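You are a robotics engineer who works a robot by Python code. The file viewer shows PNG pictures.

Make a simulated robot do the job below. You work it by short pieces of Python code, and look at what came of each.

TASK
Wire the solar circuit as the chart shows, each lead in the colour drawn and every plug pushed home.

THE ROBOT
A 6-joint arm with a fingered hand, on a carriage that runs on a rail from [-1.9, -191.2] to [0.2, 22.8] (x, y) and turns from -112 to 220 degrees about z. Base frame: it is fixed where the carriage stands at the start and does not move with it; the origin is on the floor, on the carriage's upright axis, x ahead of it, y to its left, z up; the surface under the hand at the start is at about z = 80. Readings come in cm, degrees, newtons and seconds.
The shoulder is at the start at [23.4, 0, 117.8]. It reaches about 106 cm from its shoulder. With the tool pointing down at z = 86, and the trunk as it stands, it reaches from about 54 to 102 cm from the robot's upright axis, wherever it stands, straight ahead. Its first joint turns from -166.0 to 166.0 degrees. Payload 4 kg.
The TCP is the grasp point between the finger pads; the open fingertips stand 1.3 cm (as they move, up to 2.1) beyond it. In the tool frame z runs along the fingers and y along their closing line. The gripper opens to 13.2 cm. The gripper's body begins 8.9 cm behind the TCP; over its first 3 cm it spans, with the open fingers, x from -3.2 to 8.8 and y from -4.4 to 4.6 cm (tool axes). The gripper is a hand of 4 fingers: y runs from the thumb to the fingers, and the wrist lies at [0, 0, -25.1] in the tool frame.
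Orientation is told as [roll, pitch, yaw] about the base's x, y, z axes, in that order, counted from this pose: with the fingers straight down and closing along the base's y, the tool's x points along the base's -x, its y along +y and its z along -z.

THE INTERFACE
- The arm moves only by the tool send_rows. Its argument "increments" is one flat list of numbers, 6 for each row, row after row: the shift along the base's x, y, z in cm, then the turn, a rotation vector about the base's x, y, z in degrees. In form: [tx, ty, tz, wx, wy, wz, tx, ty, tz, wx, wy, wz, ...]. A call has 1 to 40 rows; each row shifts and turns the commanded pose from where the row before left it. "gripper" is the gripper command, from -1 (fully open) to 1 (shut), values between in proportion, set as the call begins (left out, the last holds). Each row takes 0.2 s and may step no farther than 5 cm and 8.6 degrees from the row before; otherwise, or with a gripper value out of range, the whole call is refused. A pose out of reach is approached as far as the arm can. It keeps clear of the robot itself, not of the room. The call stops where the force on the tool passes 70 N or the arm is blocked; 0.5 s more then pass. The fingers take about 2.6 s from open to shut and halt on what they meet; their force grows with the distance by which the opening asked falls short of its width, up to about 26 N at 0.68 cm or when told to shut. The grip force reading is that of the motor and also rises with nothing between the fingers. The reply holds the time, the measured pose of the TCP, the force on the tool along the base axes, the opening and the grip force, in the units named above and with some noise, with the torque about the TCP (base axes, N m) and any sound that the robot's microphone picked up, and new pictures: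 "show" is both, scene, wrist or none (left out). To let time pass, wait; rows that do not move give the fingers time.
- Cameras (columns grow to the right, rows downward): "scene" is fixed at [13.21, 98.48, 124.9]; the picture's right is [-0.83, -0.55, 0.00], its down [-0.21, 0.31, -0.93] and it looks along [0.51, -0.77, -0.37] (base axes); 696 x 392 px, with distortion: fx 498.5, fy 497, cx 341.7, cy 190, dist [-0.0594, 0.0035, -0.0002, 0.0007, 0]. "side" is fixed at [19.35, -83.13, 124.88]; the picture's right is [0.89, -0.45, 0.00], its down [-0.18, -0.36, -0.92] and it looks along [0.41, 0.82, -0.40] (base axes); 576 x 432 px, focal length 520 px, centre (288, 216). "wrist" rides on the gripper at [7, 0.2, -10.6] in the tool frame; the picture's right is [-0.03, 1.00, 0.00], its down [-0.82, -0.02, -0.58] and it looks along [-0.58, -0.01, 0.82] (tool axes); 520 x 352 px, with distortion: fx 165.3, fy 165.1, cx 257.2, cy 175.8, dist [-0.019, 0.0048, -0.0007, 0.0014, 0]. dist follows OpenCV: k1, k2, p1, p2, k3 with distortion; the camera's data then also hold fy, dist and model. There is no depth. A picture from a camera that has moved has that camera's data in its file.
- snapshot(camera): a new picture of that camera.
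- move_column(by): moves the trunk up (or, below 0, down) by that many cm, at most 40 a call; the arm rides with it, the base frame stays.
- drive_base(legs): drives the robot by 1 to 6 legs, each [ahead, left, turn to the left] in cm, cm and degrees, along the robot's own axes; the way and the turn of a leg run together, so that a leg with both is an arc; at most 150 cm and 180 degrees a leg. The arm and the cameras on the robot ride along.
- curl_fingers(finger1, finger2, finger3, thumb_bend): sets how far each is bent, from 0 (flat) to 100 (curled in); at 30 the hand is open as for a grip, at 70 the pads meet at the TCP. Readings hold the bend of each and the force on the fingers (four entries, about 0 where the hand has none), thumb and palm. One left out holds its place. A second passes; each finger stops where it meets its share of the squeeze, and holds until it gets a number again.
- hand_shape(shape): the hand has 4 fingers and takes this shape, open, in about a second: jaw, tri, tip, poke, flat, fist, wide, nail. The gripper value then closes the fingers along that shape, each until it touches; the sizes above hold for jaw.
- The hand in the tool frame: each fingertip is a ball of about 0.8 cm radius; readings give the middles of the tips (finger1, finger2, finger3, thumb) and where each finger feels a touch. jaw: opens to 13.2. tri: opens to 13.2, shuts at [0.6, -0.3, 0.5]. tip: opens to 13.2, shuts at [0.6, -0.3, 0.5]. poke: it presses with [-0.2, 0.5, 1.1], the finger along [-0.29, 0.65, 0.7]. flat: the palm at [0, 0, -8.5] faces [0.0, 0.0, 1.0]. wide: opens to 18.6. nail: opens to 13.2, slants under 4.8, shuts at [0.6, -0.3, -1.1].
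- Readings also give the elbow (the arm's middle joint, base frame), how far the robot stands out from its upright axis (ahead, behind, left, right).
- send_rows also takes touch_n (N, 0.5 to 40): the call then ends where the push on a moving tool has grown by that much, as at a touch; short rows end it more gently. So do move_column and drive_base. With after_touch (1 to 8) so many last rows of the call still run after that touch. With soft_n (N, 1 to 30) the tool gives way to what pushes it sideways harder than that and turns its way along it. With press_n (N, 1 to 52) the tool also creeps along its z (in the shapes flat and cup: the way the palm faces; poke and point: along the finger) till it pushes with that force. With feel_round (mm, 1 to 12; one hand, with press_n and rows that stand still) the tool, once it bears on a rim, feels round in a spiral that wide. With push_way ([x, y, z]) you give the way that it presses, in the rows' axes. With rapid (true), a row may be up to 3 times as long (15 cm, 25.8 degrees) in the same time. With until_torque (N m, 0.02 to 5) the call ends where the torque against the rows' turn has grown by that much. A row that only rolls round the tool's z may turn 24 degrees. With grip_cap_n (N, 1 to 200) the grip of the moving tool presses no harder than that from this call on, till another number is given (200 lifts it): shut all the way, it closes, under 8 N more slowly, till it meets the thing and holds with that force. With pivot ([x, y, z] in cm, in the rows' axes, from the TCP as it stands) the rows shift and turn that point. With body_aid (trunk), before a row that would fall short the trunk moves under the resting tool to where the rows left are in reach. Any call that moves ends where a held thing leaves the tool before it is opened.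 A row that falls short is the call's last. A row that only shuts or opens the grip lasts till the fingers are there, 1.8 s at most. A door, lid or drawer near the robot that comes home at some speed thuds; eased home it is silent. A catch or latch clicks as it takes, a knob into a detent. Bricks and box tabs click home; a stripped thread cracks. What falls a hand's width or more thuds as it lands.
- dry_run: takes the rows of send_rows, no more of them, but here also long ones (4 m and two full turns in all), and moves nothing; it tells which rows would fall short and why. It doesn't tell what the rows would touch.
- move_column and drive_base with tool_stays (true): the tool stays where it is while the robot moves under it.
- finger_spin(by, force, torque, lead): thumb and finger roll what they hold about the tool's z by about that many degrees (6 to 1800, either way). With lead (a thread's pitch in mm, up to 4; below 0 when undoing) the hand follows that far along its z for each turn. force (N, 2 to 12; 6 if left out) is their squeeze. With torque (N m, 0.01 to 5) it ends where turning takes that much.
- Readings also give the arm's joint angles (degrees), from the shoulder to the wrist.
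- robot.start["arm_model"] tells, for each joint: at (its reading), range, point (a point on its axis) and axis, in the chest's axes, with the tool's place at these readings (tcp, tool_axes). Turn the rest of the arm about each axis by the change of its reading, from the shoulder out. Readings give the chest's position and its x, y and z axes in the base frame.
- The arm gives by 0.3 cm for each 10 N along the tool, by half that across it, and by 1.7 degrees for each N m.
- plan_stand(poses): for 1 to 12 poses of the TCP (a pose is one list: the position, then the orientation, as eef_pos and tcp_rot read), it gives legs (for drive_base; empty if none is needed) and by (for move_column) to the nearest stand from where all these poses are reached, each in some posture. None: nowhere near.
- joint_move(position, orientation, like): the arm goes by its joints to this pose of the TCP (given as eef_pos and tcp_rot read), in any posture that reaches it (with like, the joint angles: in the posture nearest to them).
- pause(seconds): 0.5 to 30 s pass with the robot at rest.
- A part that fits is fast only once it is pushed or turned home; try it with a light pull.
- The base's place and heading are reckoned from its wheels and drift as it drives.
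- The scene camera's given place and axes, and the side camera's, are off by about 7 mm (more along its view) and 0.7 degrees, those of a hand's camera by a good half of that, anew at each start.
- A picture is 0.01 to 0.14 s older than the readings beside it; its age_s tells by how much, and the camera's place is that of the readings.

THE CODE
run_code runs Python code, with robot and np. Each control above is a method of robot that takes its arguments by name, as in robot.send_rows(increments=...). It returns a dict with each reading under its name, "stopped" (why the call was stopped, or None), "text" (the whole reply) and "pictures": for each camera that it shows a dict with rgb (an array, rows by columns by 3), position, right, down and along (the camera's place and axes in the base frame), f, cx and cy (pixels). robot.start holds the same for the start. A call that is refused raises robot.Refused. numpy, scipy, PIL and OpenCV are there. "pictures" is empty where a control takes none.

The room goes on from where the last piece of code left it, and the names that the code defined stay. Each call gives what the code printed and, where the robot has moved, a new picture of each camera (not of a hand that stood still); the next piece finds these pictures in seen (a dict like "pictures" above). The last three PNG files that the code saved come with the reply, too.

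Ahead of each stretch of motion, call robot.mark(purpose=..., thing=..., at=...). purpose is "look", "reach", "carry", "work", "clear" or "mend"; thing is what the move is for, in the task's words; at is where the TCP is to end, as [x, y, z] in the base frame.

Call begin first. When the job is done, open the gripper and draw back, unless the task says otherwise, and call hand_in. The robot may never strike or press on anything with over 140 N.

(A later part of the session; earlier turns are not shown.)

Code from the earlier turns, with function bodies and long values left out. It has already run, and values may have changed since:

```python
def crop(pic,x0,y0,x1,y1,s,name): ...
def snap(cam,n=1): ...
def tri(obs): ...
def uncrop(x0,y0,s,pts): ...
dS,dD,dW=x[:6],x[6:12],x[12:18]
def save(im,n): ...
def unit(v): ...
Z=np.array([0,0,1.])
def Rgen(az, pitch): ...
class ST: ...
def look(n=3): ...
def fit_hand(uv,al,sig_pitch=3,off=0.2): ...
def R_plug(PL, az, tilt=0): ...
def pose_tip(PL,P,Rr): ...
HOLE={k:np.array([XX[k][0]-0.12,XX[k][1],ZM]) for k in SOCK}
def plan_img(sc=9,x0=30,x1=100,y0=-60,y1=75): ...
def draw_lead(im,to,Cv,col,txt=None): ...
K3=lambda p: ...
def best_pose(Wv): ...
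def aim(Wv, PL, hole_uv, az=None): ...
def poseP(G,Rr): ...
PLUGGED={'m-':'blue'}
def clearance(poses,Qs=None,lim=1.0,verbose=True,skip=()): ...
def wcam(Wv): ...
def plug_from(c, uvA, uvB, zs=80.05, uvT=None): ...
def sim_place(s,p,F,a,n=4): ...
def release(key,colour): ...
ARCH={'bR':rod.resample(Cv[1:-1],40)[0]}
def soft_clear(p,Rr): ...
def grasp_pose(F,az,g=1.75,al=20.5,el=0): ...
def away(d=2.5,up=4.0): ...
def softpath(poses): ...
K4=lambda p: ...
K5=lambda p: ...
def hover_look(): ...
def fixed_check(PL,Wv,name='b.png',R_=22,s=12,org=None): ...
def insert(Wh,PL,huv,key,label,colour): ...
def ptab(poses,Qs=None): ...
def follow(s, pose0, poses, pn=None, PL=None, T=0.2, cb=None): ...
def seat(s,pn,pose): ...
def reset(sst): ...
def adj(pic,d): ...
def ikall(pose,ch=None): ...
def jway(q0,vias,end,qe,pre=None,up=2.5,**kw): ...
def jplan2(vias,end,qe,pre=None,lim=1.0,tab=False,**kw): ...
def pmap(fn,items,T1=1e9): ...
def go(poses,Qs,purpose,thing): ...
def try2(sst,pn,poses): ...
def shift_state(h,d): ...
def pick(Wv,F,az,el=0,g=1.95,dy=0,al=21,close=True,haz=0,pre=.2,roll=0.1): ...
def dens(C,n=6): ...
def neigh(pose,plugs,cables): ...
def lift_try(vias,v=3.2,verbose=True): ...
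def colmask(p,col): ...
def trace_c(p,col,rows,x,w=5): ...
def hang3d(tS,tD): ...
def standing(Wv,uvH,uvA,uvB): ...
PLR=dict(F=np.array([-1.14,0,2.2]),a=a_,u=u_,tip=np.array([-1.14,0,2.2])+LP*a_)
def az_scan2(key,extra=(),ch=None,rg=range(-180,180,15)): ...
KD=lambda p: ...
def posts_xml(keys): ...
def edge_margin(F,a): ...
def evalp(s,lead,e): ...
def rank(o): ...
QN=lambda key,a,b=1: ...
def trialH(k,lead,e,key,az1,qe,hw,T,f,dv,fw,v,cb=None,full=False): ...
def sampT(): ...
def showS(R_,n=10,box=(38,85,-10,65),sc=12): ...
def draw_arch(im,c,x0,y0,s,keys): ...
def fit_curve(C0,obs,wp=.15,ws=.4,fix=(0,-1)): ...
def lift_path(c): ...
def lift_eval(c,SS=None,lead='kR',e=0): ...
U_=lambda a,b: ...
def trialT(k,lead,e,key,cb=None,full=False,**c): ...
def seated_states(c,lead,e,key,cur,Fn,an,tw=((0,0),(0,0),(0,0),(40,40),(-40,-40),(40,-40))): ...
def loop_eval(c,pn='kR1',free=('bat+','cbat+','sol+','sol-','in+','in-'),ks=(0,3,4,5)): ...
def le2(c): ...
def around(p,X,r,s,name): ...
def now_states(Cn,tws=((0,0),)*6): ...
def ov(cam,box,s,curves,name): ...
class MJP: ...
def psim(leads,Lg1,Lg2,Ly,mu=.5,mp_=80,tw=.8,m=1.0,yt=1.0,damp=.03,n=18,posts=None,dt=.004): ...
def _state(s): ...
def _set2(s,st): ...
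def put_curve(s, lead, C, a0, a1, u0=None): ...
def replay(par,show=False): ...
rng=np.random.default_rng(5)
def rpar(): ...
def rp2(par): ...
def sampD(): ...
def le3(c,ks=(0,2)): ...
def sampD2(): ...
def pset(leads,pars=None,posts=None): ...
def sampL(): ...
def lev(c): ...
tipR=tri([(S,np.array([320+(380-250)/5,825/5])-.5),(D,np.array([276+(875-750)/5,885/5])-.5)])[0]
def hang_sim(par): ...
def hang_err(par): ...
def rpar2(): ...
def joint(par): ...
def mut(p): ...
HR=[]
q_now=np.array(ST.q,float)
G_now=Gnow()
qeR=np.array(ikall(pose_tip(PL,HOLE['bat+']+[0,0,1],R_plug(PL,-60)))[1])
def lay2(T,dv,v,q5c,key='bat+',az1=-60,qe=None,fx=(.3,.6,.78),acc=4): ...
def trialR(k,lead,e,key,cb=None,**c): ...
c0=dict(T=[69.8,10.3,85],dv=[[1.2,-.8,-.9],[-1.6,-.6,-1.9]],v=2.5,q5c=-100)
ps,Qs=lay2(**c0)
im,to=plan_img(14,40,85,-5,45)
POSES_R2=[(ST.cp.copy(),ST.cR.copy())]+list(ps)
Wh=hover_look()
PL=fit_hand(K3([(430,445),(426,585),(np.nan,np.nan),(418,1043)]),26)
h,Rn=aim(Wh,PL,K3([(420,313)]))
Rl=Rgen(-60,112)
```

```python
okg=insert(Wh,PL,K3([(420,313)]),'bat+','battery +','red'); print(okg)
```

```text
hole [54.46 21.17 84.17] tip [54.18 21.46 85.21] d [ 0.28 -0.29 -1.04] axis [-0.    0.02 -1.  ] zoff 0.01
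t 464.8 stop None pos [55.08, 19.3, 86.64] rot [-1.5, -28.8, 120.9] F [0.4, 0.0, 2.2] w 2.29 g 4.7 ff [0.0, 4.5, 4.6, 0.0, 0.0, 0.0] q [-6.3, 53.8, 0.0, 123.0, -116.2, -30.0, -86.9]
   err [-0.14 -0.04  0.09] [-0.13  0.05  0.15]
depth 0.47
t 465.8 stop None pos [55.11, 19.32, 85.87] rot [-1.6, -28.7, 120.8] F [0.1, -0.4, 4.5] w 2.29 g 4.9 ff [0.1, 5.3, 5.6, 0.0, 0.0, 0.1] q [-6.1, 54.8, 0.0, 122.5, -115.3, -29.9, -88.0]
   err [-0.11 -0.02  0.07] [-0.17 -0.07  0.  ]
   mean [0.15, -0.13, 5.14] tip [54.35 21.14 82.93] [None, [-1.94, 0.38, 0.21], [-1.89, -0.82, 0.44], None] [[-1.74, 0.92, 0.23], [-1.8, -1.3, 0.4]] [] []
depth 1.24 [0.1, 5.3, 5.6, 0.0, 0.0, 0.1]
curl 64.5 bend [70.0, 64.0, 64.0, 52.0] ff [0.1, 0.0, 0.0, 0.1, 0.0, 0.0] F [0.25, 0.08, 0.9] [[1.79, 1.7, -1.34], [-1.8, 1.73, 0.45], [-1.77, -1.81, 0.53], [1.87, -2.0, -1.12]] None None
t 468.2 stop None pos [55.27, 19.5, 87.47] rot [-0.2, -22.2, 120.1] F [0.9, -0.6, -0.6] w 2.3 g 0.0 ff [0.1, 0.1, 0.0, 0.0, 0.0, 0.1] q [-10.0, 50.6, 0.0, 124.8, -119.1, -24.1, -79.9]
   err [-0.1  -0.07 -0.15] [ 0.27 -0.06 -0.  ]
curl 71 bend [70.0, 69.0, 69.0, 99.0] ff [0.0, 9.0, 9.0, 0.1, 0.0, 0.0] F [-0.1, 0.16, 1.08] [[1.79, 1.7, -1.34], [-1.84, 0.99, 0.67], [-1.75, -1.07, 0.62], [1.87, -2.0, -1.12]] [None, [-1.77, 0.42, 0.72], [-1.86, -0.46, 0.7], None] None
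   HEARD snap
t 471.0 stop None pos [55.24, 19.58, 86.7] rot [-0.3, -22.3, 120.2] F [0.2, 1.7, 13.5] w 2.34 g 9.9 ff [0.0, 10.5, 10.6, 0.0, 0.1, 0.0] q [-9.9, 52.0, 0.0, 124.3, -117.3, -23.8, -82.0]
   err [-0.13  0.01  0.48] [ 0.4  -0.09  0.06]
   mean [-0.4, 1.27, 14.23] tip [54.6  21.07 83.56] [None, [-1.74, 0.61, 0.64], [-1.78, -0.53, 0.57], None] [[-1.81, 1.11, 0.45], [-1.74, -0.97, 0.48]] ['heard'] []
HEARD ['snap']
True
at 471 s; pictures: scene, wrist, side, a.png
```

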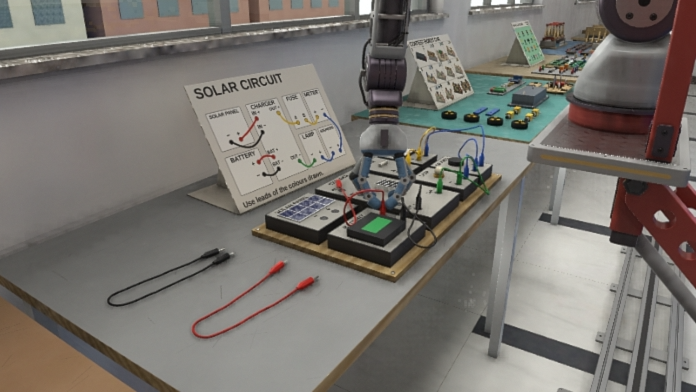

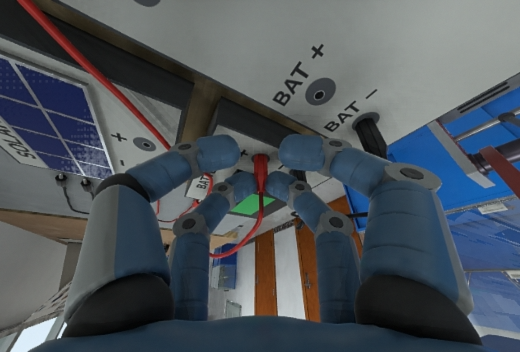

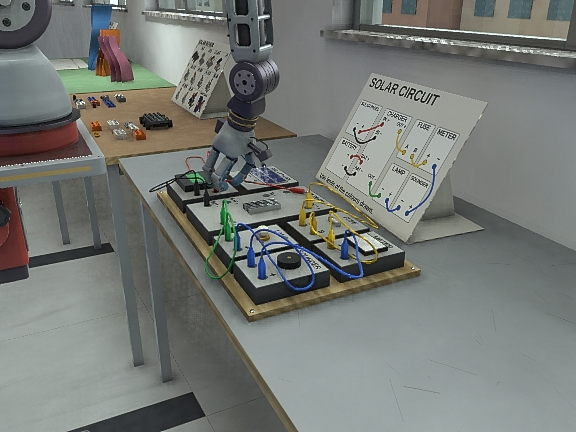

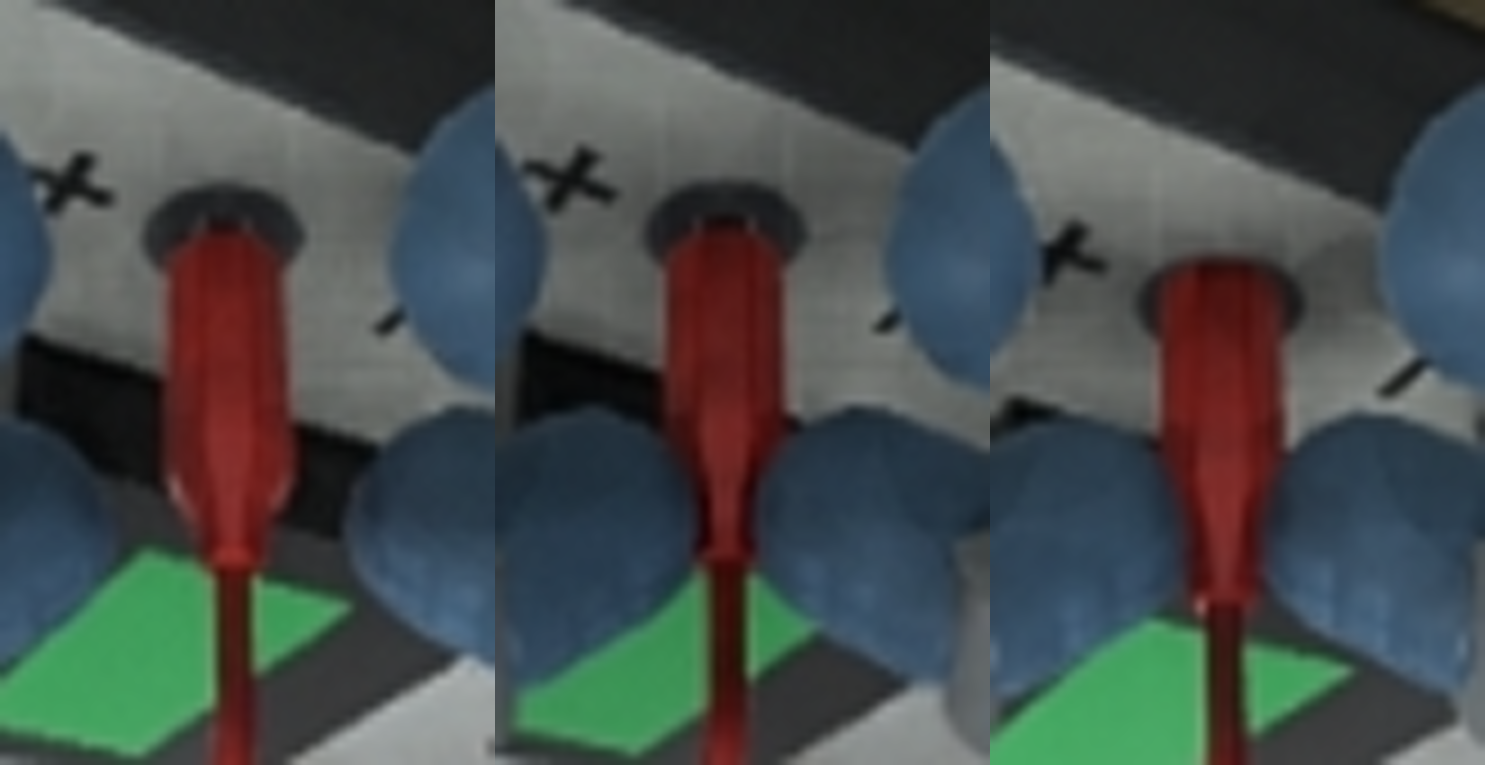

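```python
HOLE['bat+'][:2]=ST.h[:2]
Wv=release('bat+','red')
S_=adj(snap('scene',2),dS); D_=adj(snap('side',2),dD)
crop(S_,315,165,405,235,12,'a.png'); crop(D_,215,155,320,215,11,'b.png'); crop(Wv,0,0,520,352,2.2,'c.png')
```

```text
t 471.9 stop None pos [55.29, 19.53, 87.24] rot [-0.3, -21.7, 120.1] F [0.9, 0.6, -0.5] w 2.28 g 4.9 ff [0.1, 4.2, 4.7, 0.1, 0.0, 0.0] q [-10.2, 50.9, 0.0, 124.8, -118.4, -23.5, -80.5]
   err [-0.08 -0.04 -0.08] [-0.12 -0.39 -0.04]
curl 64 bend [70.0, 64.0, 64.0, 52.0] ff [0.0, 0.0, 0.0, 0.0, 0.0, 0.0] F [0.26, 0.14, 0.07] [[1.79, 1.7, -1.34], [-1.84, 1.93, 0.52], [-1.75, -1.87, 0.5], [1.87, -2.0, -1.12]] None None
at 473 s; pictures: scene, wrist, side, a.png, b.png, c.png
```

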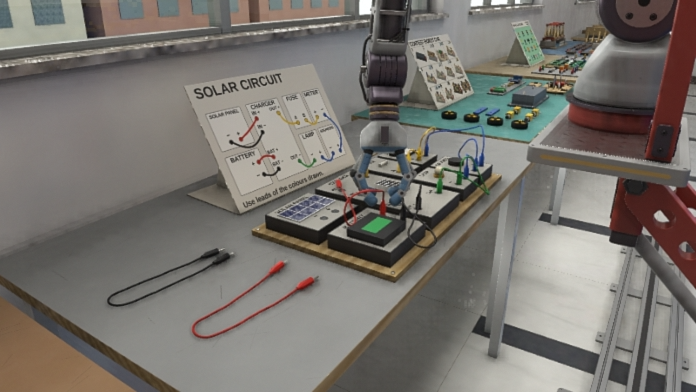

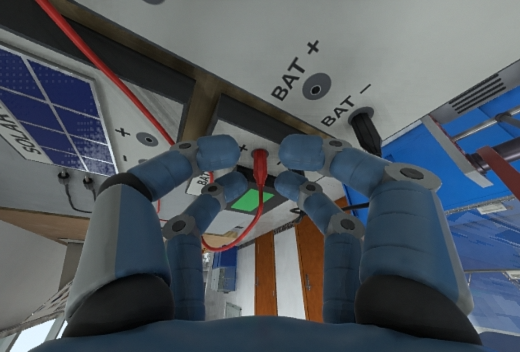

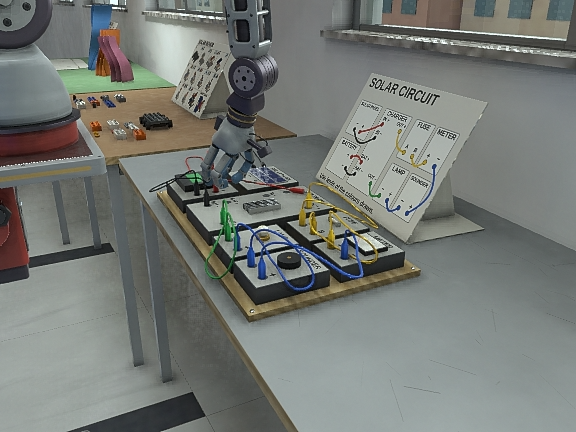

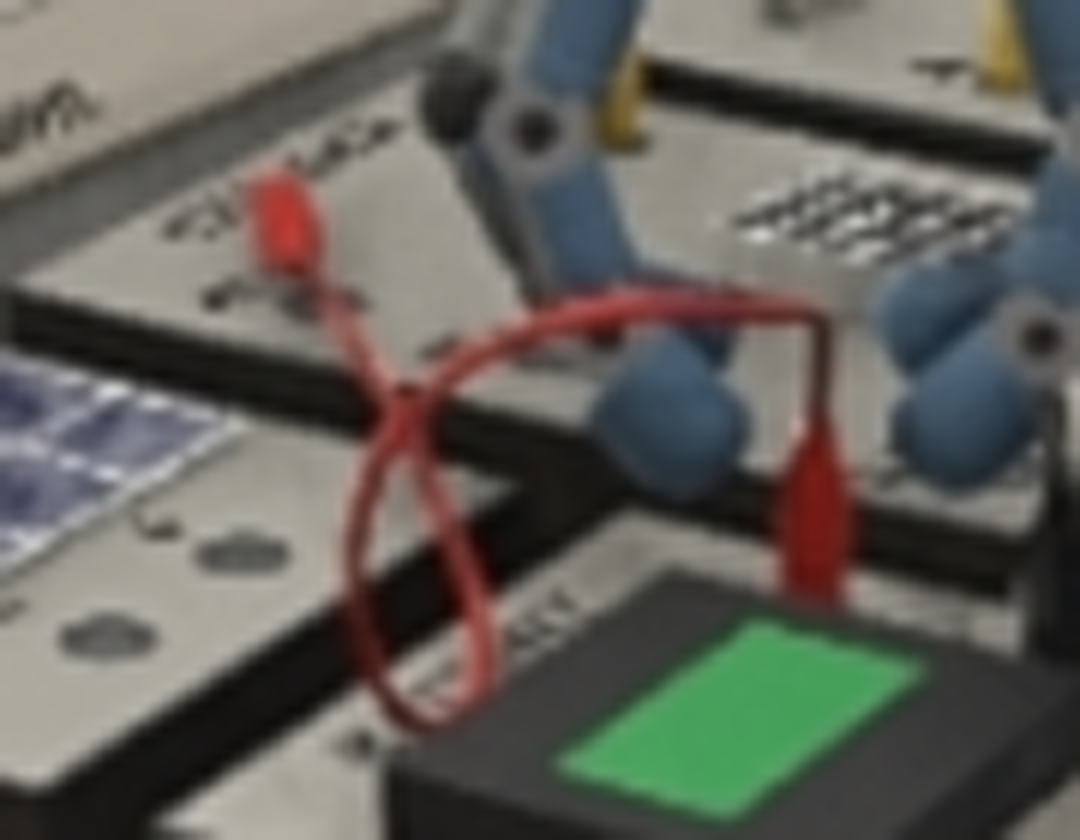

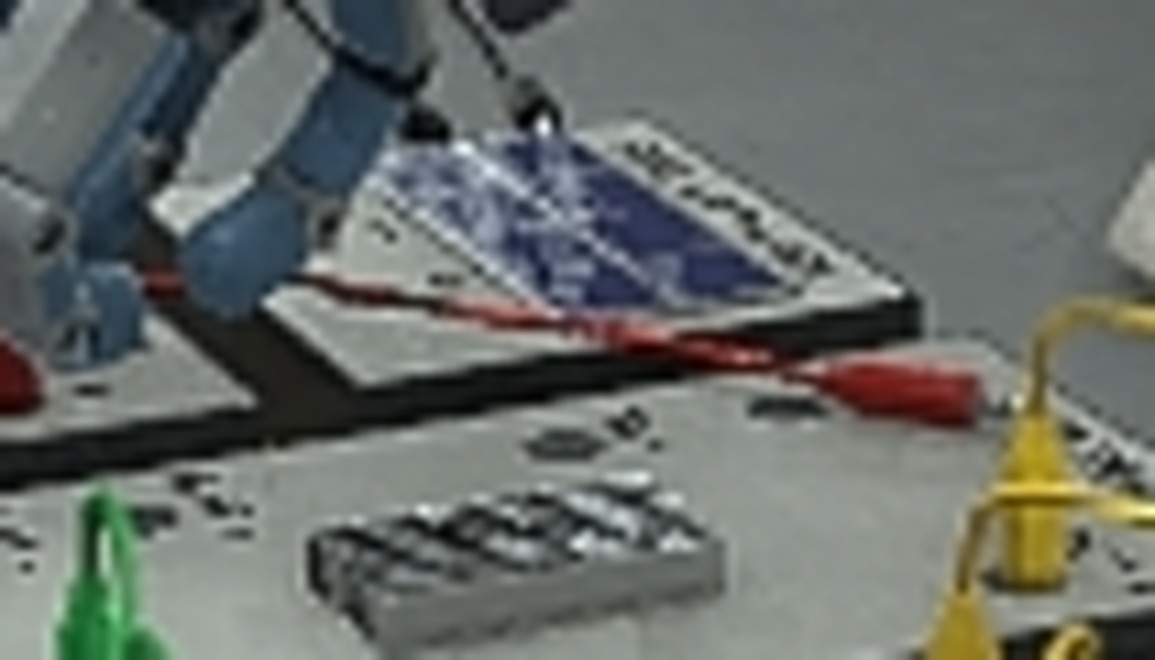

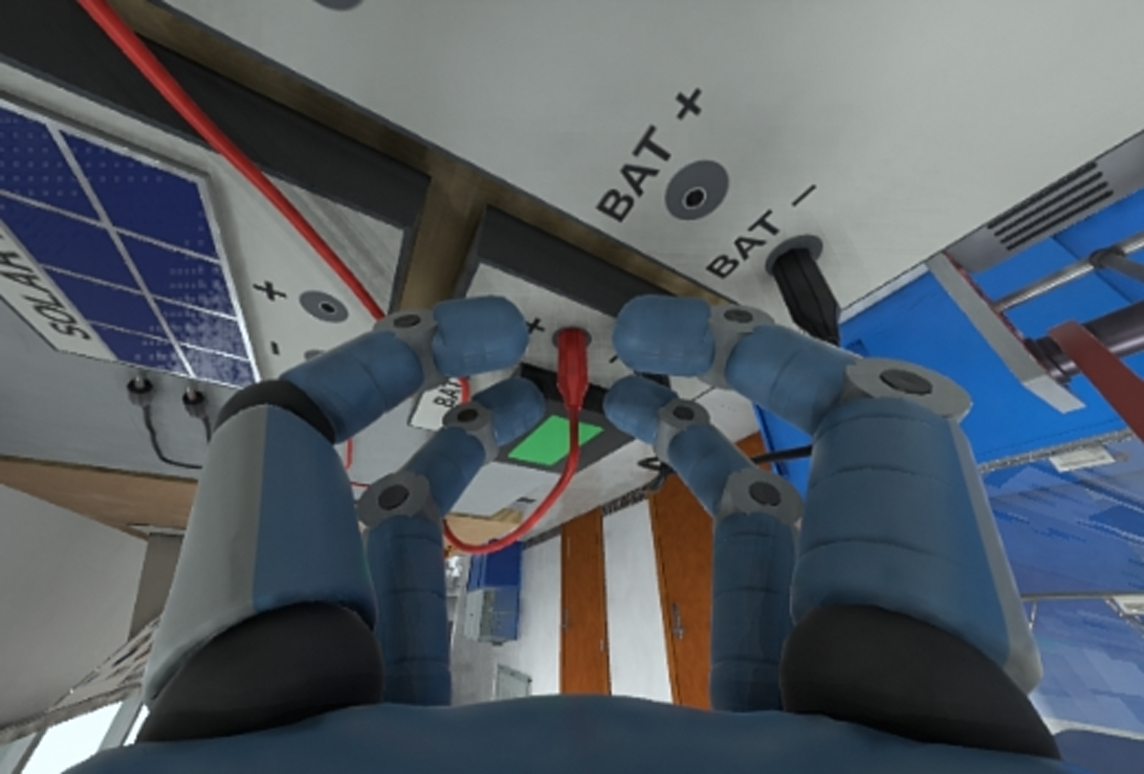

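```python
uS_=lambda p:np.array(uncrop(315,165,12,p)); uD_=lambda p:np.array(uncrop(215,155,11,p))
Ff,e_=tri([(S_,uS_([(272,192)])[0]),(D_,uD_([(975,400)])[0])]); Bf,e2_=tri([(S_,uS_([(315,283)])[0]),(D_,uD_([(822,378)])[0])]); print(Ff,Bf,e_,e2_,np.linalg.norm(Ff-Bf))
azq=np.degrees(np.arctan2(*(Ff-Bf)[1::-1])); print(azq)
spts=uS_([(818,420),(820,320),(760,308),(650,300),(540,325),(450,378),(380,450),(352,550),(370,670),(430,730),(490,680),(465,570),(420,450),(365,360),(320,290)])
dpts=uD_([(822,378),(700,352),(560,322),(420,302),(310,282),(150,280)])
wpts=np.array(uncrop(0,0,2.2,[(574,410),(572,460),(550,505),(510,538),(475,550),(448,535),(462,385),(380,318),(300,228),(200,120),(100,5)]))
C0=np.array([[54.45,21.2,87.6],[54.4,21.6,89.6],[54.8,24.5,91.2],[55.5,28,91.3],[56.5,30.5,89.3],[57,31,86.8],[57.3,29.5,84.8],[58,27,84.6],[60,23.5,85.3],[63,19.5,85.3],[66,15.5,85.1],Bf])
Cr_=fit_curve(C0,[(S_,spts),(D_,dpts),(wcam(Wv),wpts)],wp=.3); print(Cr_.round(1).tolist(), np.linalg.norm(np.diff(dens(Cr_),axis=0),axis=1).sum())
ARCH['own']=dens(Cr_[:8],3)
Fq=np.r_[Ff[:2],84.73]
for al in (23,26,29,32):
    gp=grasp_pose(Fq,azq,g=1.95,al=al); q=ikall(gp); print(al,round(soft_clear(*gp),1),q[0].round(0),q[1].round(0)); clearance([gp],[None,q[0]],lim=1.5)
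```

```text
[71.06 11.48 84.88] [68.71 13.93 84.65] [array([0.19, 0.31]), array([ 0.19, -0.32])] [array([-0.55, -0.89]), array([-0.55,  0.88])] 3.402534147958186
-46.03331437519323
[[54.4, 21.2, 87.6], [53.9, 22.2, 89.7], [54.3, 25.3, 91.2], [55.6, 28.9, 91.5], [56.6, 31.0, 90.0], [56.6, 31.4, 87.0], [56.2, 29.6, 85.0], [56.7, 26.6, 84.8], [59.8, 23.5, 85.7], [63.6, 19.9, 85.2], [66.6, 15.7, 85.6], [68.7, 13.9, 84.6]] 38.87174255414128
23 -0.0 [-36.  71. 112. -99.  67. -87.] [-36.  71. 112.  81. -67.  93.]
close: [(('dist', 'box3'), (-0.02, 0)), (('tip', 'box3'), (0.05, 0)), (('mid', 'box3'), (0.69, 0))]
26 1.0 [ -35.   69.  113. -100.   64.  -88.] [-35.  69. 113.  80. -64.  92.]
close: [(('dist', 'box3'), (-0.01, 0)), (('tip', 'box3'), (0.05, 0)), (('mid', 'box3'), (0.78, 0))]
29 2.0 [ -34.   68.  114. -101.   61.  -88.] [-34.  68. 114.  79. -61.  92.]
close: [(('dist', 'box3'), (-0.0, 0)), (('tip', 'box3'), (0.05, 0)), (('mid', 'box3'), (0.87, 0))]
32 3.1 [ -33.   66.  115. -101.   58.  -89.] [-33.  66. 115.  79. -58.  91.]
close: [(('dist', 'box3'), (0.01, 0)), (('tip', 'box3'), (0.05, 0)), (('mid', 'box3'), (0.96, 0))]
at 473 s; pictures: none, as the robot has not moved
```

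```python
print(PLR)
for a in range(-100,30,10):
    pose=pose_tip(PLR,HOLE['cbat+']-[0,0,1.25],R_plug(PLR,a)); w=clearance([pose],lim=2,verbose=False)
    w=sorted([(v[0],k) for k,v in w.items() if not(k[1].startswith('box') and int(k[1][3:])<8)])[:2]; print(a,w,round(soft_clear(*pose),1),ikall(pose)[1].round(0))
hp=grasp_pose(Fq,azq,g=1.95,al=26); hp=(hp[0]+[0,0,3],hp[1]); qe=ikall(hp)[0]
poses,Qs=jplan2([([57.5,17.5,94.3],(-112,-10,-82)),([60.5,16.5,95],(-110,11,-83))],hp,qe,pre=away(1.2,4.0),up=2.5,v=3.2,w=8.2,acc=3,tab=True)
```

```text
{'F': array([-1.14,  0.  ,  2.2 ]), 'a': array([0.43, 0.  , 0.9 ]), 'u': array([ 0.9 ,  0.  , -0.43]), 'tip': array([-0.45,  0.  ,  3.64])}
-100 [(-0.24, ('dist', 'plug cbat-')), (-0.01, ('mid', 'plug cbat-'))] 0.3 [   3.   53.  137.  -64.  -28. -111.]
-90 [(0.04, ('dist', 'plug cbat-')), (0.33, ('mid', 'plug cbat-'))] 0.6 [   3.   53.  134.  -80.  -26. -105.]
-80 [(0.49, ('dist', 'plug cbat-')), (0.8, ('mid', 'plug cbat-'))] 1.0 [  3.  53. 130. -96. -25. -97.]
-70 [(0.97, ('dist', 'plug cbat-')), (1.33, ('mid', 'plug cbat-'))] 1.6 [   2.   53.  127. -112.  -25.  -90.]
-60 [(0.84, ('idle', 'box9')), (1.37, ('dist', 'plug cbat-'))] 2.0 [   1.   54.  124. -125.  -27.  -85.]
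-50 [(0.54, ('idle', 'box9')), (1.74, ('dist', 'plug cbat-'))] 2.5 [  -1.   54.  121. -136.  -29.  -81.]
-40 [(0.44, ('idle', 'box9'))] 2.8 [  -3.   55.  118. -146.  -31.  -80.]
-30 [(0.54, ('idle', 'box9'))] 3.2 [  -5.   55.  115. -153.  -34.  -80.]
-20 [(0.57, ('idle', 'box9'))] 3.3 [  -7.   56.  113. -160.  -36.  -81.]
-10 [(0.75, ('idle', 'box9'))] 2.9 [ -10.   56.  112. -166.  -37.  -83.]
0 [(1.17, ('idle', 'box9'))] 2.6 [ -12.   56.  111. -171.  -38.  -86.]
10 [(1.8, ('idle', 'box9')), (1.87, ('dist', 'plug bat+'))] 2.4 [ -15.   56.  110. -177.  -39.  -88.]
20 [(1.48, ('idle', 'plug bat+')), (1.79, ('mid', 'plug bat+'))] 2.1 [-17.  56. 110. 178. -39. -91.]
rows 15 margin [129.  53.  13.  39.  51.  82.] q6 nearest 0: 4.0 end [-35.  65. 116. -99.  64. -89.]
close: [(('tip', 'plug bat+'), (0.74, 0))]
soft [1, 2, 4, 6, 7, 8, 9, 10, 11, 10, 9, 8, 7, 5, 4]
0 [54.65 20.97 88.51] [-60. 112.] roll -0 [ -10.   50.  125. -122.  -24.  -78.]
1 [55.11 20.45 90.42] [-60. 111.] roll -1 [  -9.   47.  126. -125.  -25.  -74.]
2 [56.42 19.46 92.54] [-62. 106.] roll -4 [ -10.   42.  129. -121.  -19.  -76.]
3 [57.44 18.17 93.68] [-64.  99.] roll -7 [ -11.   38.  132. -115.  -12.  -80.]
4 [58.33 17.22 94.11] [-62.  92.] roll -9 [ -14.   37.  134. -112.   -4.  -82.]
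5 [59.46 16.75 94.36] [-59.  84.] roll -10 [ -17.   36.  134. -111.    4.  -83.]
6 [60.75 16.35 94.5 ] [-56.  76.] roll -10 [ -21.   37.  134. -110.   12.  -83.]
7 [62.15 15.82 93.99] [-53.  68.] roll -10 [ -24.   39.  133. -108.   20.  -84.]
8 [63.55 15.28 93.37] [-51.  60.] roll -9 [ -26.   42.  132. -106.   28.  -85.]
9 [65.   14.7  92.68] [-49.  53.] roll -7 [ -29.   45.  129. -105.   36.  -87.]
10 [66.39 14.17 92.04] [-47.  45.] roll -5 [ -31.   49.  127. -103.   44.  -88.]
11 [67.86 13.62 91.38] [-46.  38.] roll -3 [ -33.   54.  124. -101.   52.  -89.]
12 [69.19 13.11 90.5 ] [-46.  30.] roll -1 [ -34.   59.  120. -100.   60.  -90.]
13 [69.65 12.93 89.01] [-46.  27.] roll -0 [-35.  63. 117. -99.  63. -90.]
14 [69.71 12.89 87.95] [-46.  26.] roll 0 [-35.  65. 116. -99.  64. -89.]
at 473 s; pictures: none, as the robot has not moved
```

```python
r=go(poses,Qs,'reach','red lead second plug')
Wv=look(); crop(Wv,225,135,305,225,12,'a.png')
```

```text
dry: every row is in reach
fingertips at the last pose, as now bent (base frame): [[68.4, 11.7, 91.9], [68.3, 11.6, 87.8], [71.0, 14.2, 87.8], [71.2, 14.2, 91.8]]
t 476.3 stop None pos [69.83, 12.74, 89.77] rot [0.1, 64.3, 133.9] F [-0.9, 0.6, 0.0] w 2.32 g 0.0 ff [0.0, 0.0, 0.0, 0.1, 0.1, 0.1] q [-34.9, 65.2, 0.0, 115.3, -98.9, 64.3, -89.5]
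   err [-0.12  0.1  -0.02] [-0.25 -0.18 -0.16]
at 476 s; pictures: scene, wrist, side, a.png
```

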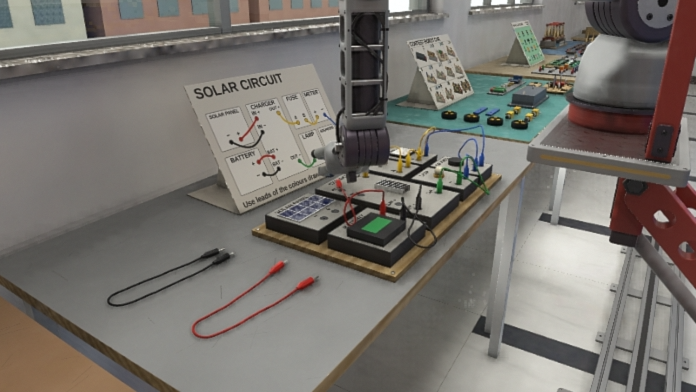

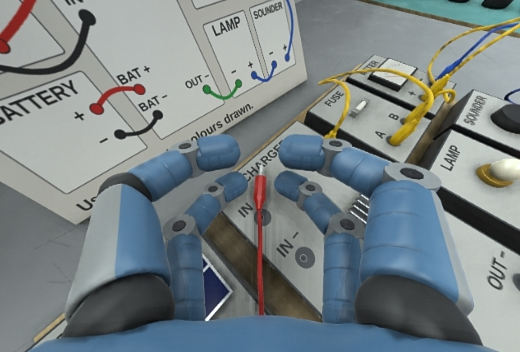

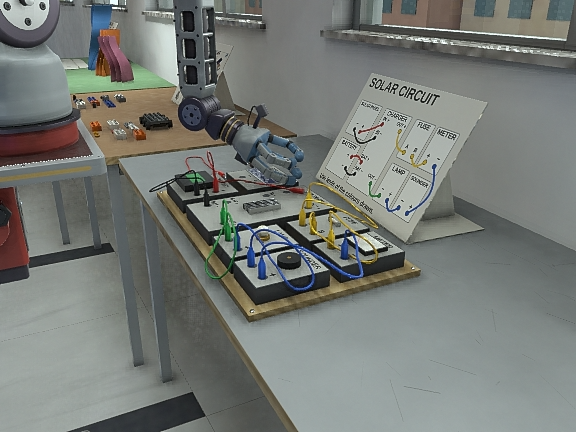

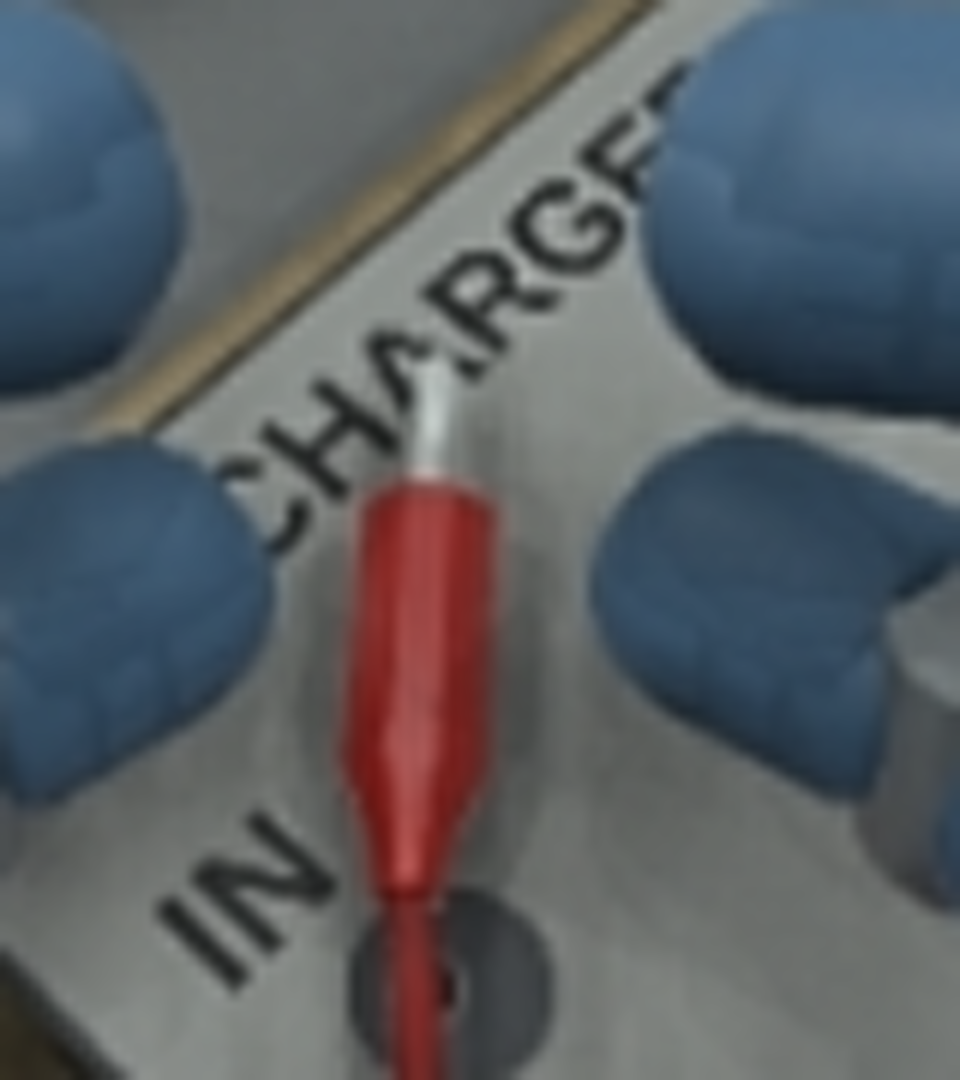

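```python
Fq,azq=plug_from(wcam(Wv),K4([(430,480)]),K4([(408,893)]),zs=84.2,uvT=K4([(437,350)]))
robot.mark(purpose='reach',thing='red lead second plug',at=list(grasp_pose(Fq,azq,g=1.95,al=26)[0]))
Wg=pick(Wv,Fq,azq,al=26,dy=0.05)
```

```text
pin 1.62 F [71.27 11.34 84.75] az -49.6 len 3.46
close: [(('dist', 'box3'), (0.02, 0)), (('tip', 'box3'), (0.08, 0))]
t 479.8 stop None pos [70.22, 12.39, 86.84] rot [-0.2, 64.1, 130.7] F [-0.7, 0.0, 7.7] w 2.3 g 3.6 ff [0.0, 7.6, 0.3, 0.0, 0.0, 0.0] q [-34.5, 69.2, 0.0, 110.7, -96.0, 64.0, -90.1]
   err [-0.11 -0.01  0.72] [-0.27 -0.21  0.42]
G [70.   12.65 85.  ] mean [0.67, -0.96, 6.45] [None, [-2.29, 1.57, 1.52], None, None]
curl 75 bend [70.0, 66.0, 71.0, 52.0] ff [0.0, 10.7, 3.9, 0.0, 0.0, 0.0] F [-1.58, -0.7, 7.31] [[1.79, 1.7, -1.34], [-1.74, 1.43, 0.52], [-1.78, -0.82, 0.22], [1.87, -2.0, -1.12]] [None, [-2.21, 1.12, 1.09], [-1.88, -0.29, 0.24], None] None
at 481 s; pictures: scene, wrist, side, a.png
```

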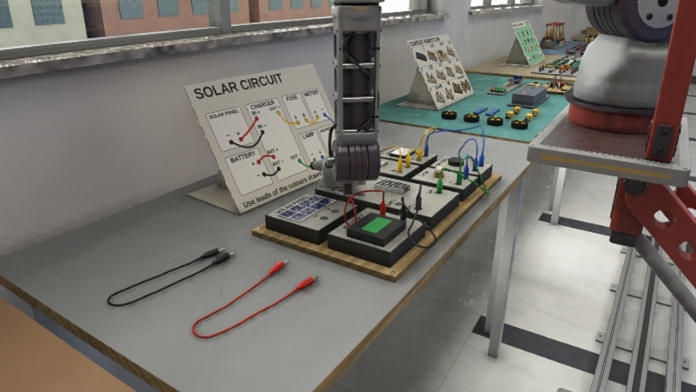

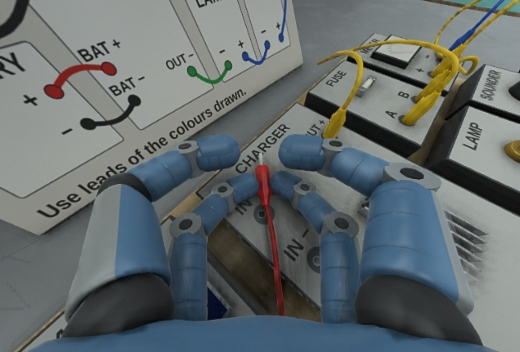

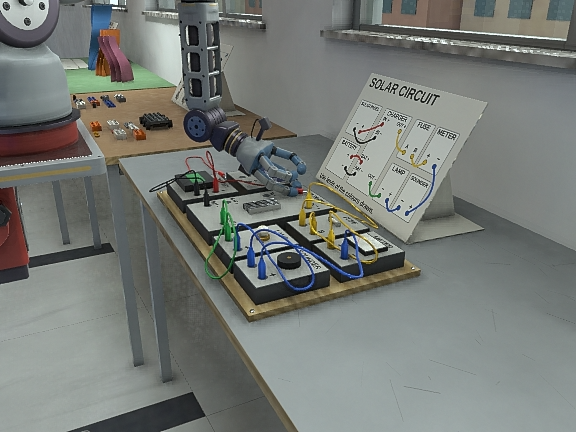

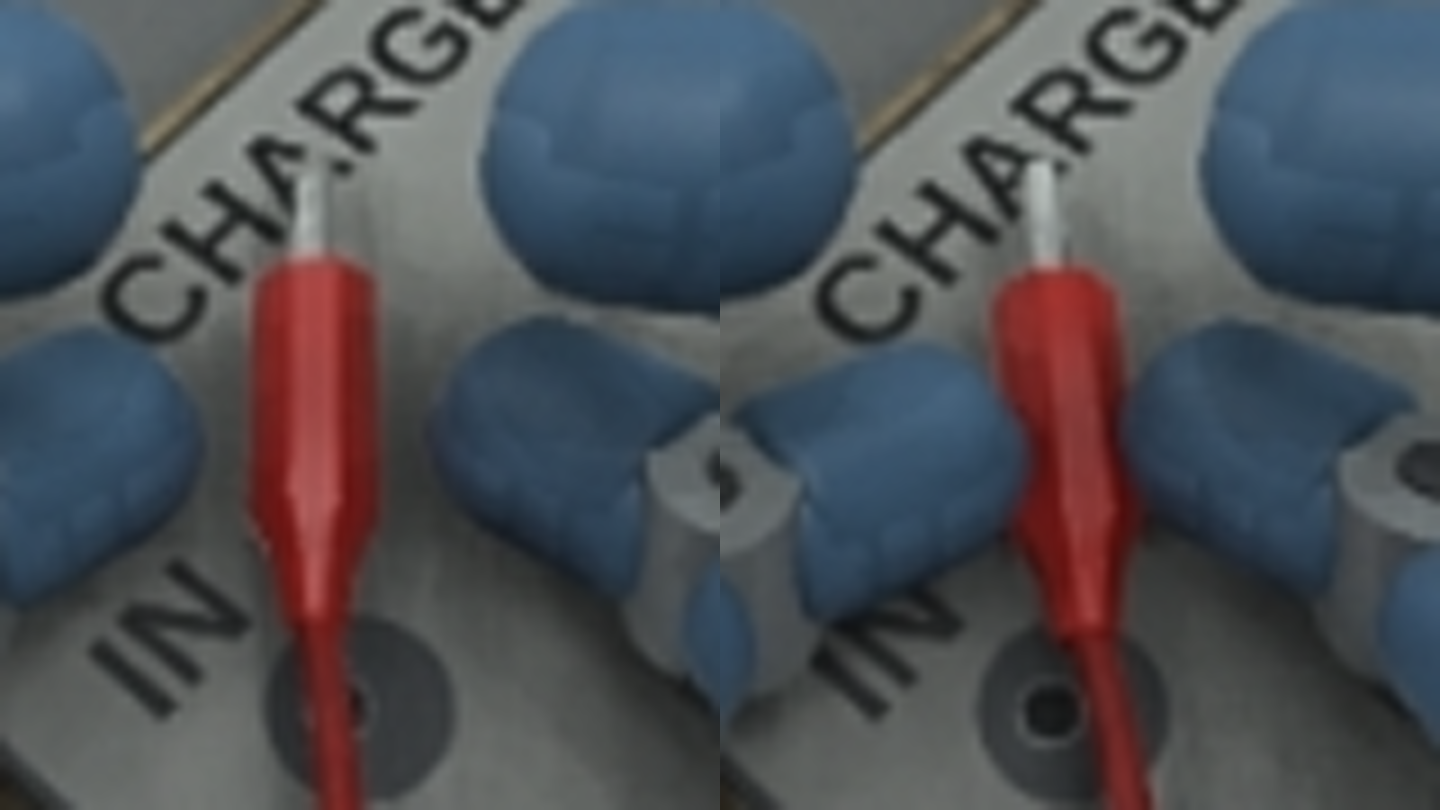

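```python
PL=fit_hand(K5([(1041,160),(1050,266),(1083,505),(1088,635)]),26); print(PL)
pb,Rb=best_pose(Wg); Fh=pb+Rb@PL['F']; ah=Rb@PL['a']
sv=PLUGGED.pop('bat+'); SG=[]
for k in range(6):
    h,d=HR[k]; h=shift_state(h,d); s=reset(h[:2]); n=len(POSES_R2)-1
    ps=[(p+d*(1-min(1,max(0,(i-5)/(n-9)))),R_) for i,(p,R_) in enumerate(POSES_R2[1:])]
    follow(s,h[2],ps,'rR0'); s.wait(.4); seat(s,'rR0',ps[-1])
    F0,a0=s.plug('rR0'); sim_place(s,'rR0',HOLE['bat+'],-Z,n=2); s.hold('rR1'); sim_place(s,'rR1',Fh,ah); s.wait(.5)
    C=s.curve('rR'); print(k,'%.1f'%np.linalg.norm(dens(C)[:,None]-dens(Cr_)[None],axis=2).min(0).mean(),C[8].round(1)); SG.append((s,s.state()))
PLUGGED['bat+']=sv; del ARCH['own']
q_now=np.array(ST.q,float); PLg=PL
PL=dict(F=np.array([-1.1,.15,2.18]),a=unit(np.array([.47,-.05,.88])),u=np.array([.88,0,-.47])); PL['tip']=PL['F']+1.6*PL['a']
def carry3(key,az1,vias,q5c=None,v=3.0,acc=3,qe=None,b=1):
    # vias: (G, q6); q5 and q7 go over early, so that the wrist passes straight without turning
    end=pose_tip(PL,HOLE[key]+[0,0,1.0],R_plug(PL,az1)); qe=ikall(end)[b] if qe is None else qe; w0=q_now[3:]; w1=np.array(qe[3:])
    vs=[]
    for G,q6 in vias:
        f=min(1,(w0[1]-q6)/(w0[1]-12)); vs.append((G,(w0[0]+(w1[0]-w0[0])*f,q6,w0[2]+(w1[2]-w0[2])*f)))
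    ps,Qs=jway(q_now,vs,end,qe,pre=(ST.cp+[0,0,2.2],ST.cR),v=v,w=8.2,acc=acc); ps[-1]=end; return ps,Qs
endR=pose_tip(PL,HOLE['cbat+']+[0,0,1.0],R_plug(PL,-62)); qeR=ikall(endR)[1]; print(q_now,qeR)
def lev3(c,pn='rR1',free=('sol+','sol-','in+','in-'),ks=range(6),cap=7):
    ps,Qs=carry3(**c); out=[]
    if Qs[:,2].max()>145 or np.abs(Qs[:,3]).max()>162: return None
    for k in ks:
        C1,C2=try2(SG[k],pn,ps); Cd=dens(C2); Ch=dens(C1[1:13] if pn[-1]=='1' else C1[8:-1])
        out.append((min(np.linalg.norm(Cd[:,:2]-HOLE[f][:2],axis=1).min() for f in free),C2,np.linalg.norm(Ch[:,:2]-HOLE[c['key']][:2],axis=1).min()))
    return np.mean([min(o[0],cap)+.5*min(o[2],3) for o in out])+.5*min(min(o[0] for o in out),cap),out,len(ps)
c=dict(key='cbat+',az1=-62,vias=[([62,14,94],20)],qe=qeR); o=lev3(c); print(o[0],[(round(x[0],1),x[1][10].round(0).tolist()) for x in o[1]],o[2])
```

```text
F [-1.21  0.04  2.07] pitch 25.8 yaw -4.0 g 1.75 tip [-0.52 -0.07  3.5 ] res [-0.81 -0.19  1.36  0.26 -1.6   0.58  0.78 -0.36 -0.11 -0.07]
{'F': array([-1.21,  0.04,  2.07]), 'a': array([ 0.43, -0.07,  0.9 ]), 'u': array([ 0.9 ,  0.  , -0.43]), 'tip': array([-0.52, -0.07,  3.5 ])}
0 3.1 [61.3 29.8 90.4]
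1 2.0 [58.9 31.2 89.2]
2 3.2 [61.3 30.  90. ]
3 1.3 [57.3 31.4 86.3]
4 1.7 [58.  31.7 88.2]
5 1.0 [55.5 30.  88. ]
[-34.4  69.2 110.6 -95.9  64.  -90.5] [   1.21   51.7   122.36 -132.59  -31.96  -74.66]
5.956259624941307 [(np.float64(1.0), [67.0, 17.0, 90.0]), (np.float64(4.5), [59.0, 30.0, 88.0]), (np.float64(1.9), [67.0, 21.0, 93.0]), (np.float64(3.6), [60.0, 29.0, 83.0]), (np.float64(5.9), [58.0, 30.0, 85.0]), (np.float64(7.0), [56.0, 30.0, 84.0])] 15
at 481 s; pictures: none, as the robot has not moved
```

```python
def sampC():
    while True:
        n=rng.choice([1,2,2]); G1=[rng.uniform(48,66),rng.uniform(12,42),rng.uniform(94,108)]; G2=[rng.uniform(44,56),rng.uniform(14,34),rng.uniform(95,102)]
        vs=[(np.round(G1,1).tolist(),int(rng.uniform(12,45)))]+([(np.round(G2,1).tolist(),int(rng.choice([12,-12,-20])))] if n==2 else [])
        if np.linalg.norm(np.array(G1)+[0,0,1.5]-[54.4,21.2,87.6])<29: return dict(key='cbat+',az1=-62,vias=vs,qe=qeR.tolist(),v=3.4)
def stg(c):
    o=lev3(c,ks=(3,1))
    if o is None or o[0]<9: return o
    return lev3(c)
OC=pmap(stg,[sampC() for _ in range(600)],T1=150); OC=[x for x in OC if len(x[1][1])==6]; OC.sort(key=lambda a:-(a[1][0]-.08*a[1][2])); print(len(OC))
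for c,o in OC[:12]: print(c['vias'],'%.1f'%o[0],[float(round(x[0],1)) for x in o[1]],o[2],[x[1][10].round(0).astype(int).tolist() for x in o[1]])
```

```text
12
[([56.3, 21.1, 98.6], 36), ([53.0, 17.5, 95.2], -20)] 9.7 [6.7, 4.6, 5.3, 6.7, 5.7, 8.3] 18 [[58, 6, 87], [59, 30, 88], [59, 6, 91], [57, 30, 84], [58, 30, 85], [54, 30, 86]]
[([56.4, 17.6, 94.8], 24), ([52.8, 17.1, 101.8], -12)] 9.6 [6.7, 4.5, 5.3, 6.8, 5.6, 8.4] 17 [[58, 6, 87], [59, 30, 87], [59, 6, 91], [57, 30, 84], [58, 30, 85], [54, 30, 86]]
[([54.6, 15.5, 98.8], 13), ([51.0, 20.7, 100.4], -12)] 9.7 [6.7, 4.6, 5.1, 6.6, 5.7, 8.5] 18 [[58, 6, 87], [59, 30, 87], [59, 6, 91], [57, 30, 84], [58, 30, 85], [54, 30, 86]]
[([48.7, 39.7, 101.1], 33)] 8.6 [6.7, 5.1, 3.4, 5.2, 5.5, 8.8] 24 [[58, 6, 87], [59, 30, 86], [61, 7, 92], [58, 30, 84], [58, 30, 85], [42, 21, 85]]
[([54.0, 32.5, 95.1], 13), ([53.0, 16.9, 96.6], 12)] 7.3 [5.9, 5.6, 1.1, 8.8, 5.2, 8.8] 21 [[59, 6, 88], [58, 30, 85], [65, 25, 91], [41, 24, 89], [58, 29, 85], [42, 20, 85]]
[([51.5, 34.2, 96.7], 21)] 6.9 [5.7, 5.4, 1.0, 5.6, 5.4, 8.8] 20 [[59, 6, 89], [58, 30, 85], [65, 25, 91], [58, 30, 84], [58, 30, 85], [43, 24, 85]]
[([49.2, 29.9, 96.5], 27), ([50.1, 29.6, 101.8], 12)] 7.0 [6.7, 5.2, 0.7, 6.6, 5.3, 8.8] 21 [[58, 6, 87], [58, 30, 85], [63, 9, 93], [57, 30, 84], [58, 29, 85], [43, 24, 85]]
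[([50.5, 29.1, 97.7], 30)] 6.9 [6.7, 4.9, 0.5, 6.5, 5.5, 8.8] 20 [[58, 6, 87], [59, 30, 86], [65, 24, 91], [57, 30, 84], [58, 30, 85], [44, 26, 86]]
[([48.6, 32.5, 96.6], 33)] 6.8 [6.4, 5.2, 0.6, 6.1, 5.1, 8.8] 21 [[58, 6, 88], [58, 30, 85], [65, 25, 91], [58, 31, 84], [58, 30, 84], [42, 23, 84]]
[([55.5, 37.9, 94.6], 19), ([54.7, 15.1, 96.3], 12)] 6.8 [6.7, 5.7, 0.1, 6.5, 5.8, 8.8] 23 [[58, 6, 87], [58, 30, 85], [66, 24, 92], [57, 29, 84], [58, 30, 85], [42, 20, 85]]
[([49.1, 40.6, 94.6], 43), ([44.4, 28.5, 97.7], -20)] 6.0 [2.3, 5.6, 0.5, 8.8, 5.8, 8.8] 26 [[62, 8, 91], [58, 30, 85], [66, 17, 94], [40, 21, 87], [58, 30, 85], [42, 20, 84]]
[([48.3, 29.1, 95.1], 14), ([44.3, 28.6, 97.9], -12)] 5.5 [0.7, 5.3, 0.1, 6.7, 5.2, 8.8] 21 [[62, 27, 86], [58, 29, 85], [67, 16, 94], [57, 31, 84], [58, 30, 84], [42, 22, 84]]
at 481 s; pictures: none, as the robot has not moved
```

```python
c=dict(key='cbat+',az1=-62,vias=[([56.5,18,97.5],13),([53.3,17.5,97.5],-13)],qe=qeR,v=3.2); o=lev3(c); print(o[0],[(float(round(x[0],1)),float(round(x[2],1)),x[1][10].round(0).tolist()) for x in o[1]],o[2])
ps,Qs=carry3(**c); ptab(ps,Qs); clearance(ps[1:],Qs[1:],1.5); softpath(ps)
```

```text
9.71046729639492 [(6.7, 2.4, [58.0, 6.0, 87.0]), (4.6, 6.6, [59.0, 30.0, 88.0]), (5.3, 2.4, [59.0, 6.0, 91.0]), (6.7, 6.6, [57.0, 30.0, 84.0]), (5.8, 6.6, [58.0, 30.0, 85.0]), (8.3, 6.6, [54.0, 30.0, 86.0])] 16
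0 [69.95 12.7  86.12] [-49.  27.] roll -0 [-34.  67. 112. -96.  63. -90.]
1 [69.39 13.15 87.76] [-48.  30.] roll -1 [-34.  63. 116. -98.  60. -90.]
2 [67.67 13.93 89.39] [-45.  37.] roll -2 [ -33.   57.  123. -103.   53.  -88.]
3 [65.44 14.74 90.92] [-42.  45.] roll -4 [ -32.   51.  129. -109.   45.  -85.]
4 [63.29 15.63 92.54] [-41.  53.] roll -6 [ -30.   45.  133. -115.   37.  -83.]
5 [60.97 16.52 94.22] [-40.  60.] roll -8 [ -28.   39.  137. -121.   29.  -80.]
6 [58.79 17.42 95.84] [-39.  67.] roll -10 [ -26.   34.  140. -126.   20.  -77.]
7 [56.71 17.81 96.95] [-40.  74.] roll -10 [ -23.   31.  141. -131.   12.  -75.]
8 [55.34 17.68 96.98] [-43.  82.] roll -9 [ -20.   30.  140. -132.    4.  -75.]
9 [54.33 17.54 96.98] [-46.  89.] roll -8 [ -16.   31.  139. -132.   -4.  -75.]
10 [53.7  17.39 96.87] [-50.  96.] roll -7 [ -13.   32.  137. -133.  -12.  -75.]
11 [53.85 16.86 95.57] [-53. 103.] roll -4 [  -9.   36.  134. -133.  -19.  -74.]
12 [54.27 16.02 93.64] [-57. 109.] roll -1 [  -5.   41.  130. -134.  -25.  -73.]
13 [54.56 15.05 91.46] [-61. 115.] roll 1 [  -1.   46.  125. -134.  -31.  -73.]
14 [54.63 14.66 89.58] [-62. 118.] roll 3 [   1.   50.  123. -133.  -32.  -74.]
15 [54.62 14.56 88.58] [-62. 118.] roll 3 [   1.   52.  122. -133.  -32.  -75.]
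close: []
soft [6, 7, 8, 10, 10, 10, 9, 8, 8, 7, 7, 6, 4, 4, 3, 2]
at 481 s; pictures: none, as the robot has not moved
```

```python
POSES_R3=[(ST.cp.copy(),ST.cR.copy())]+list(ps)
r=go(ps,Qs,'carry','red plug to charger BAT+')
Wh=hover_look(); print(around(ST.S,[58,20,86],90,6,'b.png')); crop(Wh,0,0,520,352,2.2,'c.png')
```

```text
dry: every row is in reach
fingertips at the last pose, as now bent (base frame): [[55.0, 10.2, 88.5], [53.5, 13.9, 88.5], [55.6, 14.9, 88.7], [58.3, 12.0, 88.1]]
t 484.9 stop None pos [55.58, 12.91, 88.05] rot [2.9, -28.0, 116.8] F [0.9, 0.0, 0.5] w 2.3 g 4.2 ff [0.1, 4.3, 4.7, 0.0, 0.1, 0.0] q [1.4, 51.9, 0.0, 122.3, -131.9, -31.7, -75.5]
   err [ 0.12 -0.03 -0.13] [ 0.08 -0.31  0.17]
(278, 133)
at 485 s; pictures: scene, wrist, side, a.png, b.png, c.png
```

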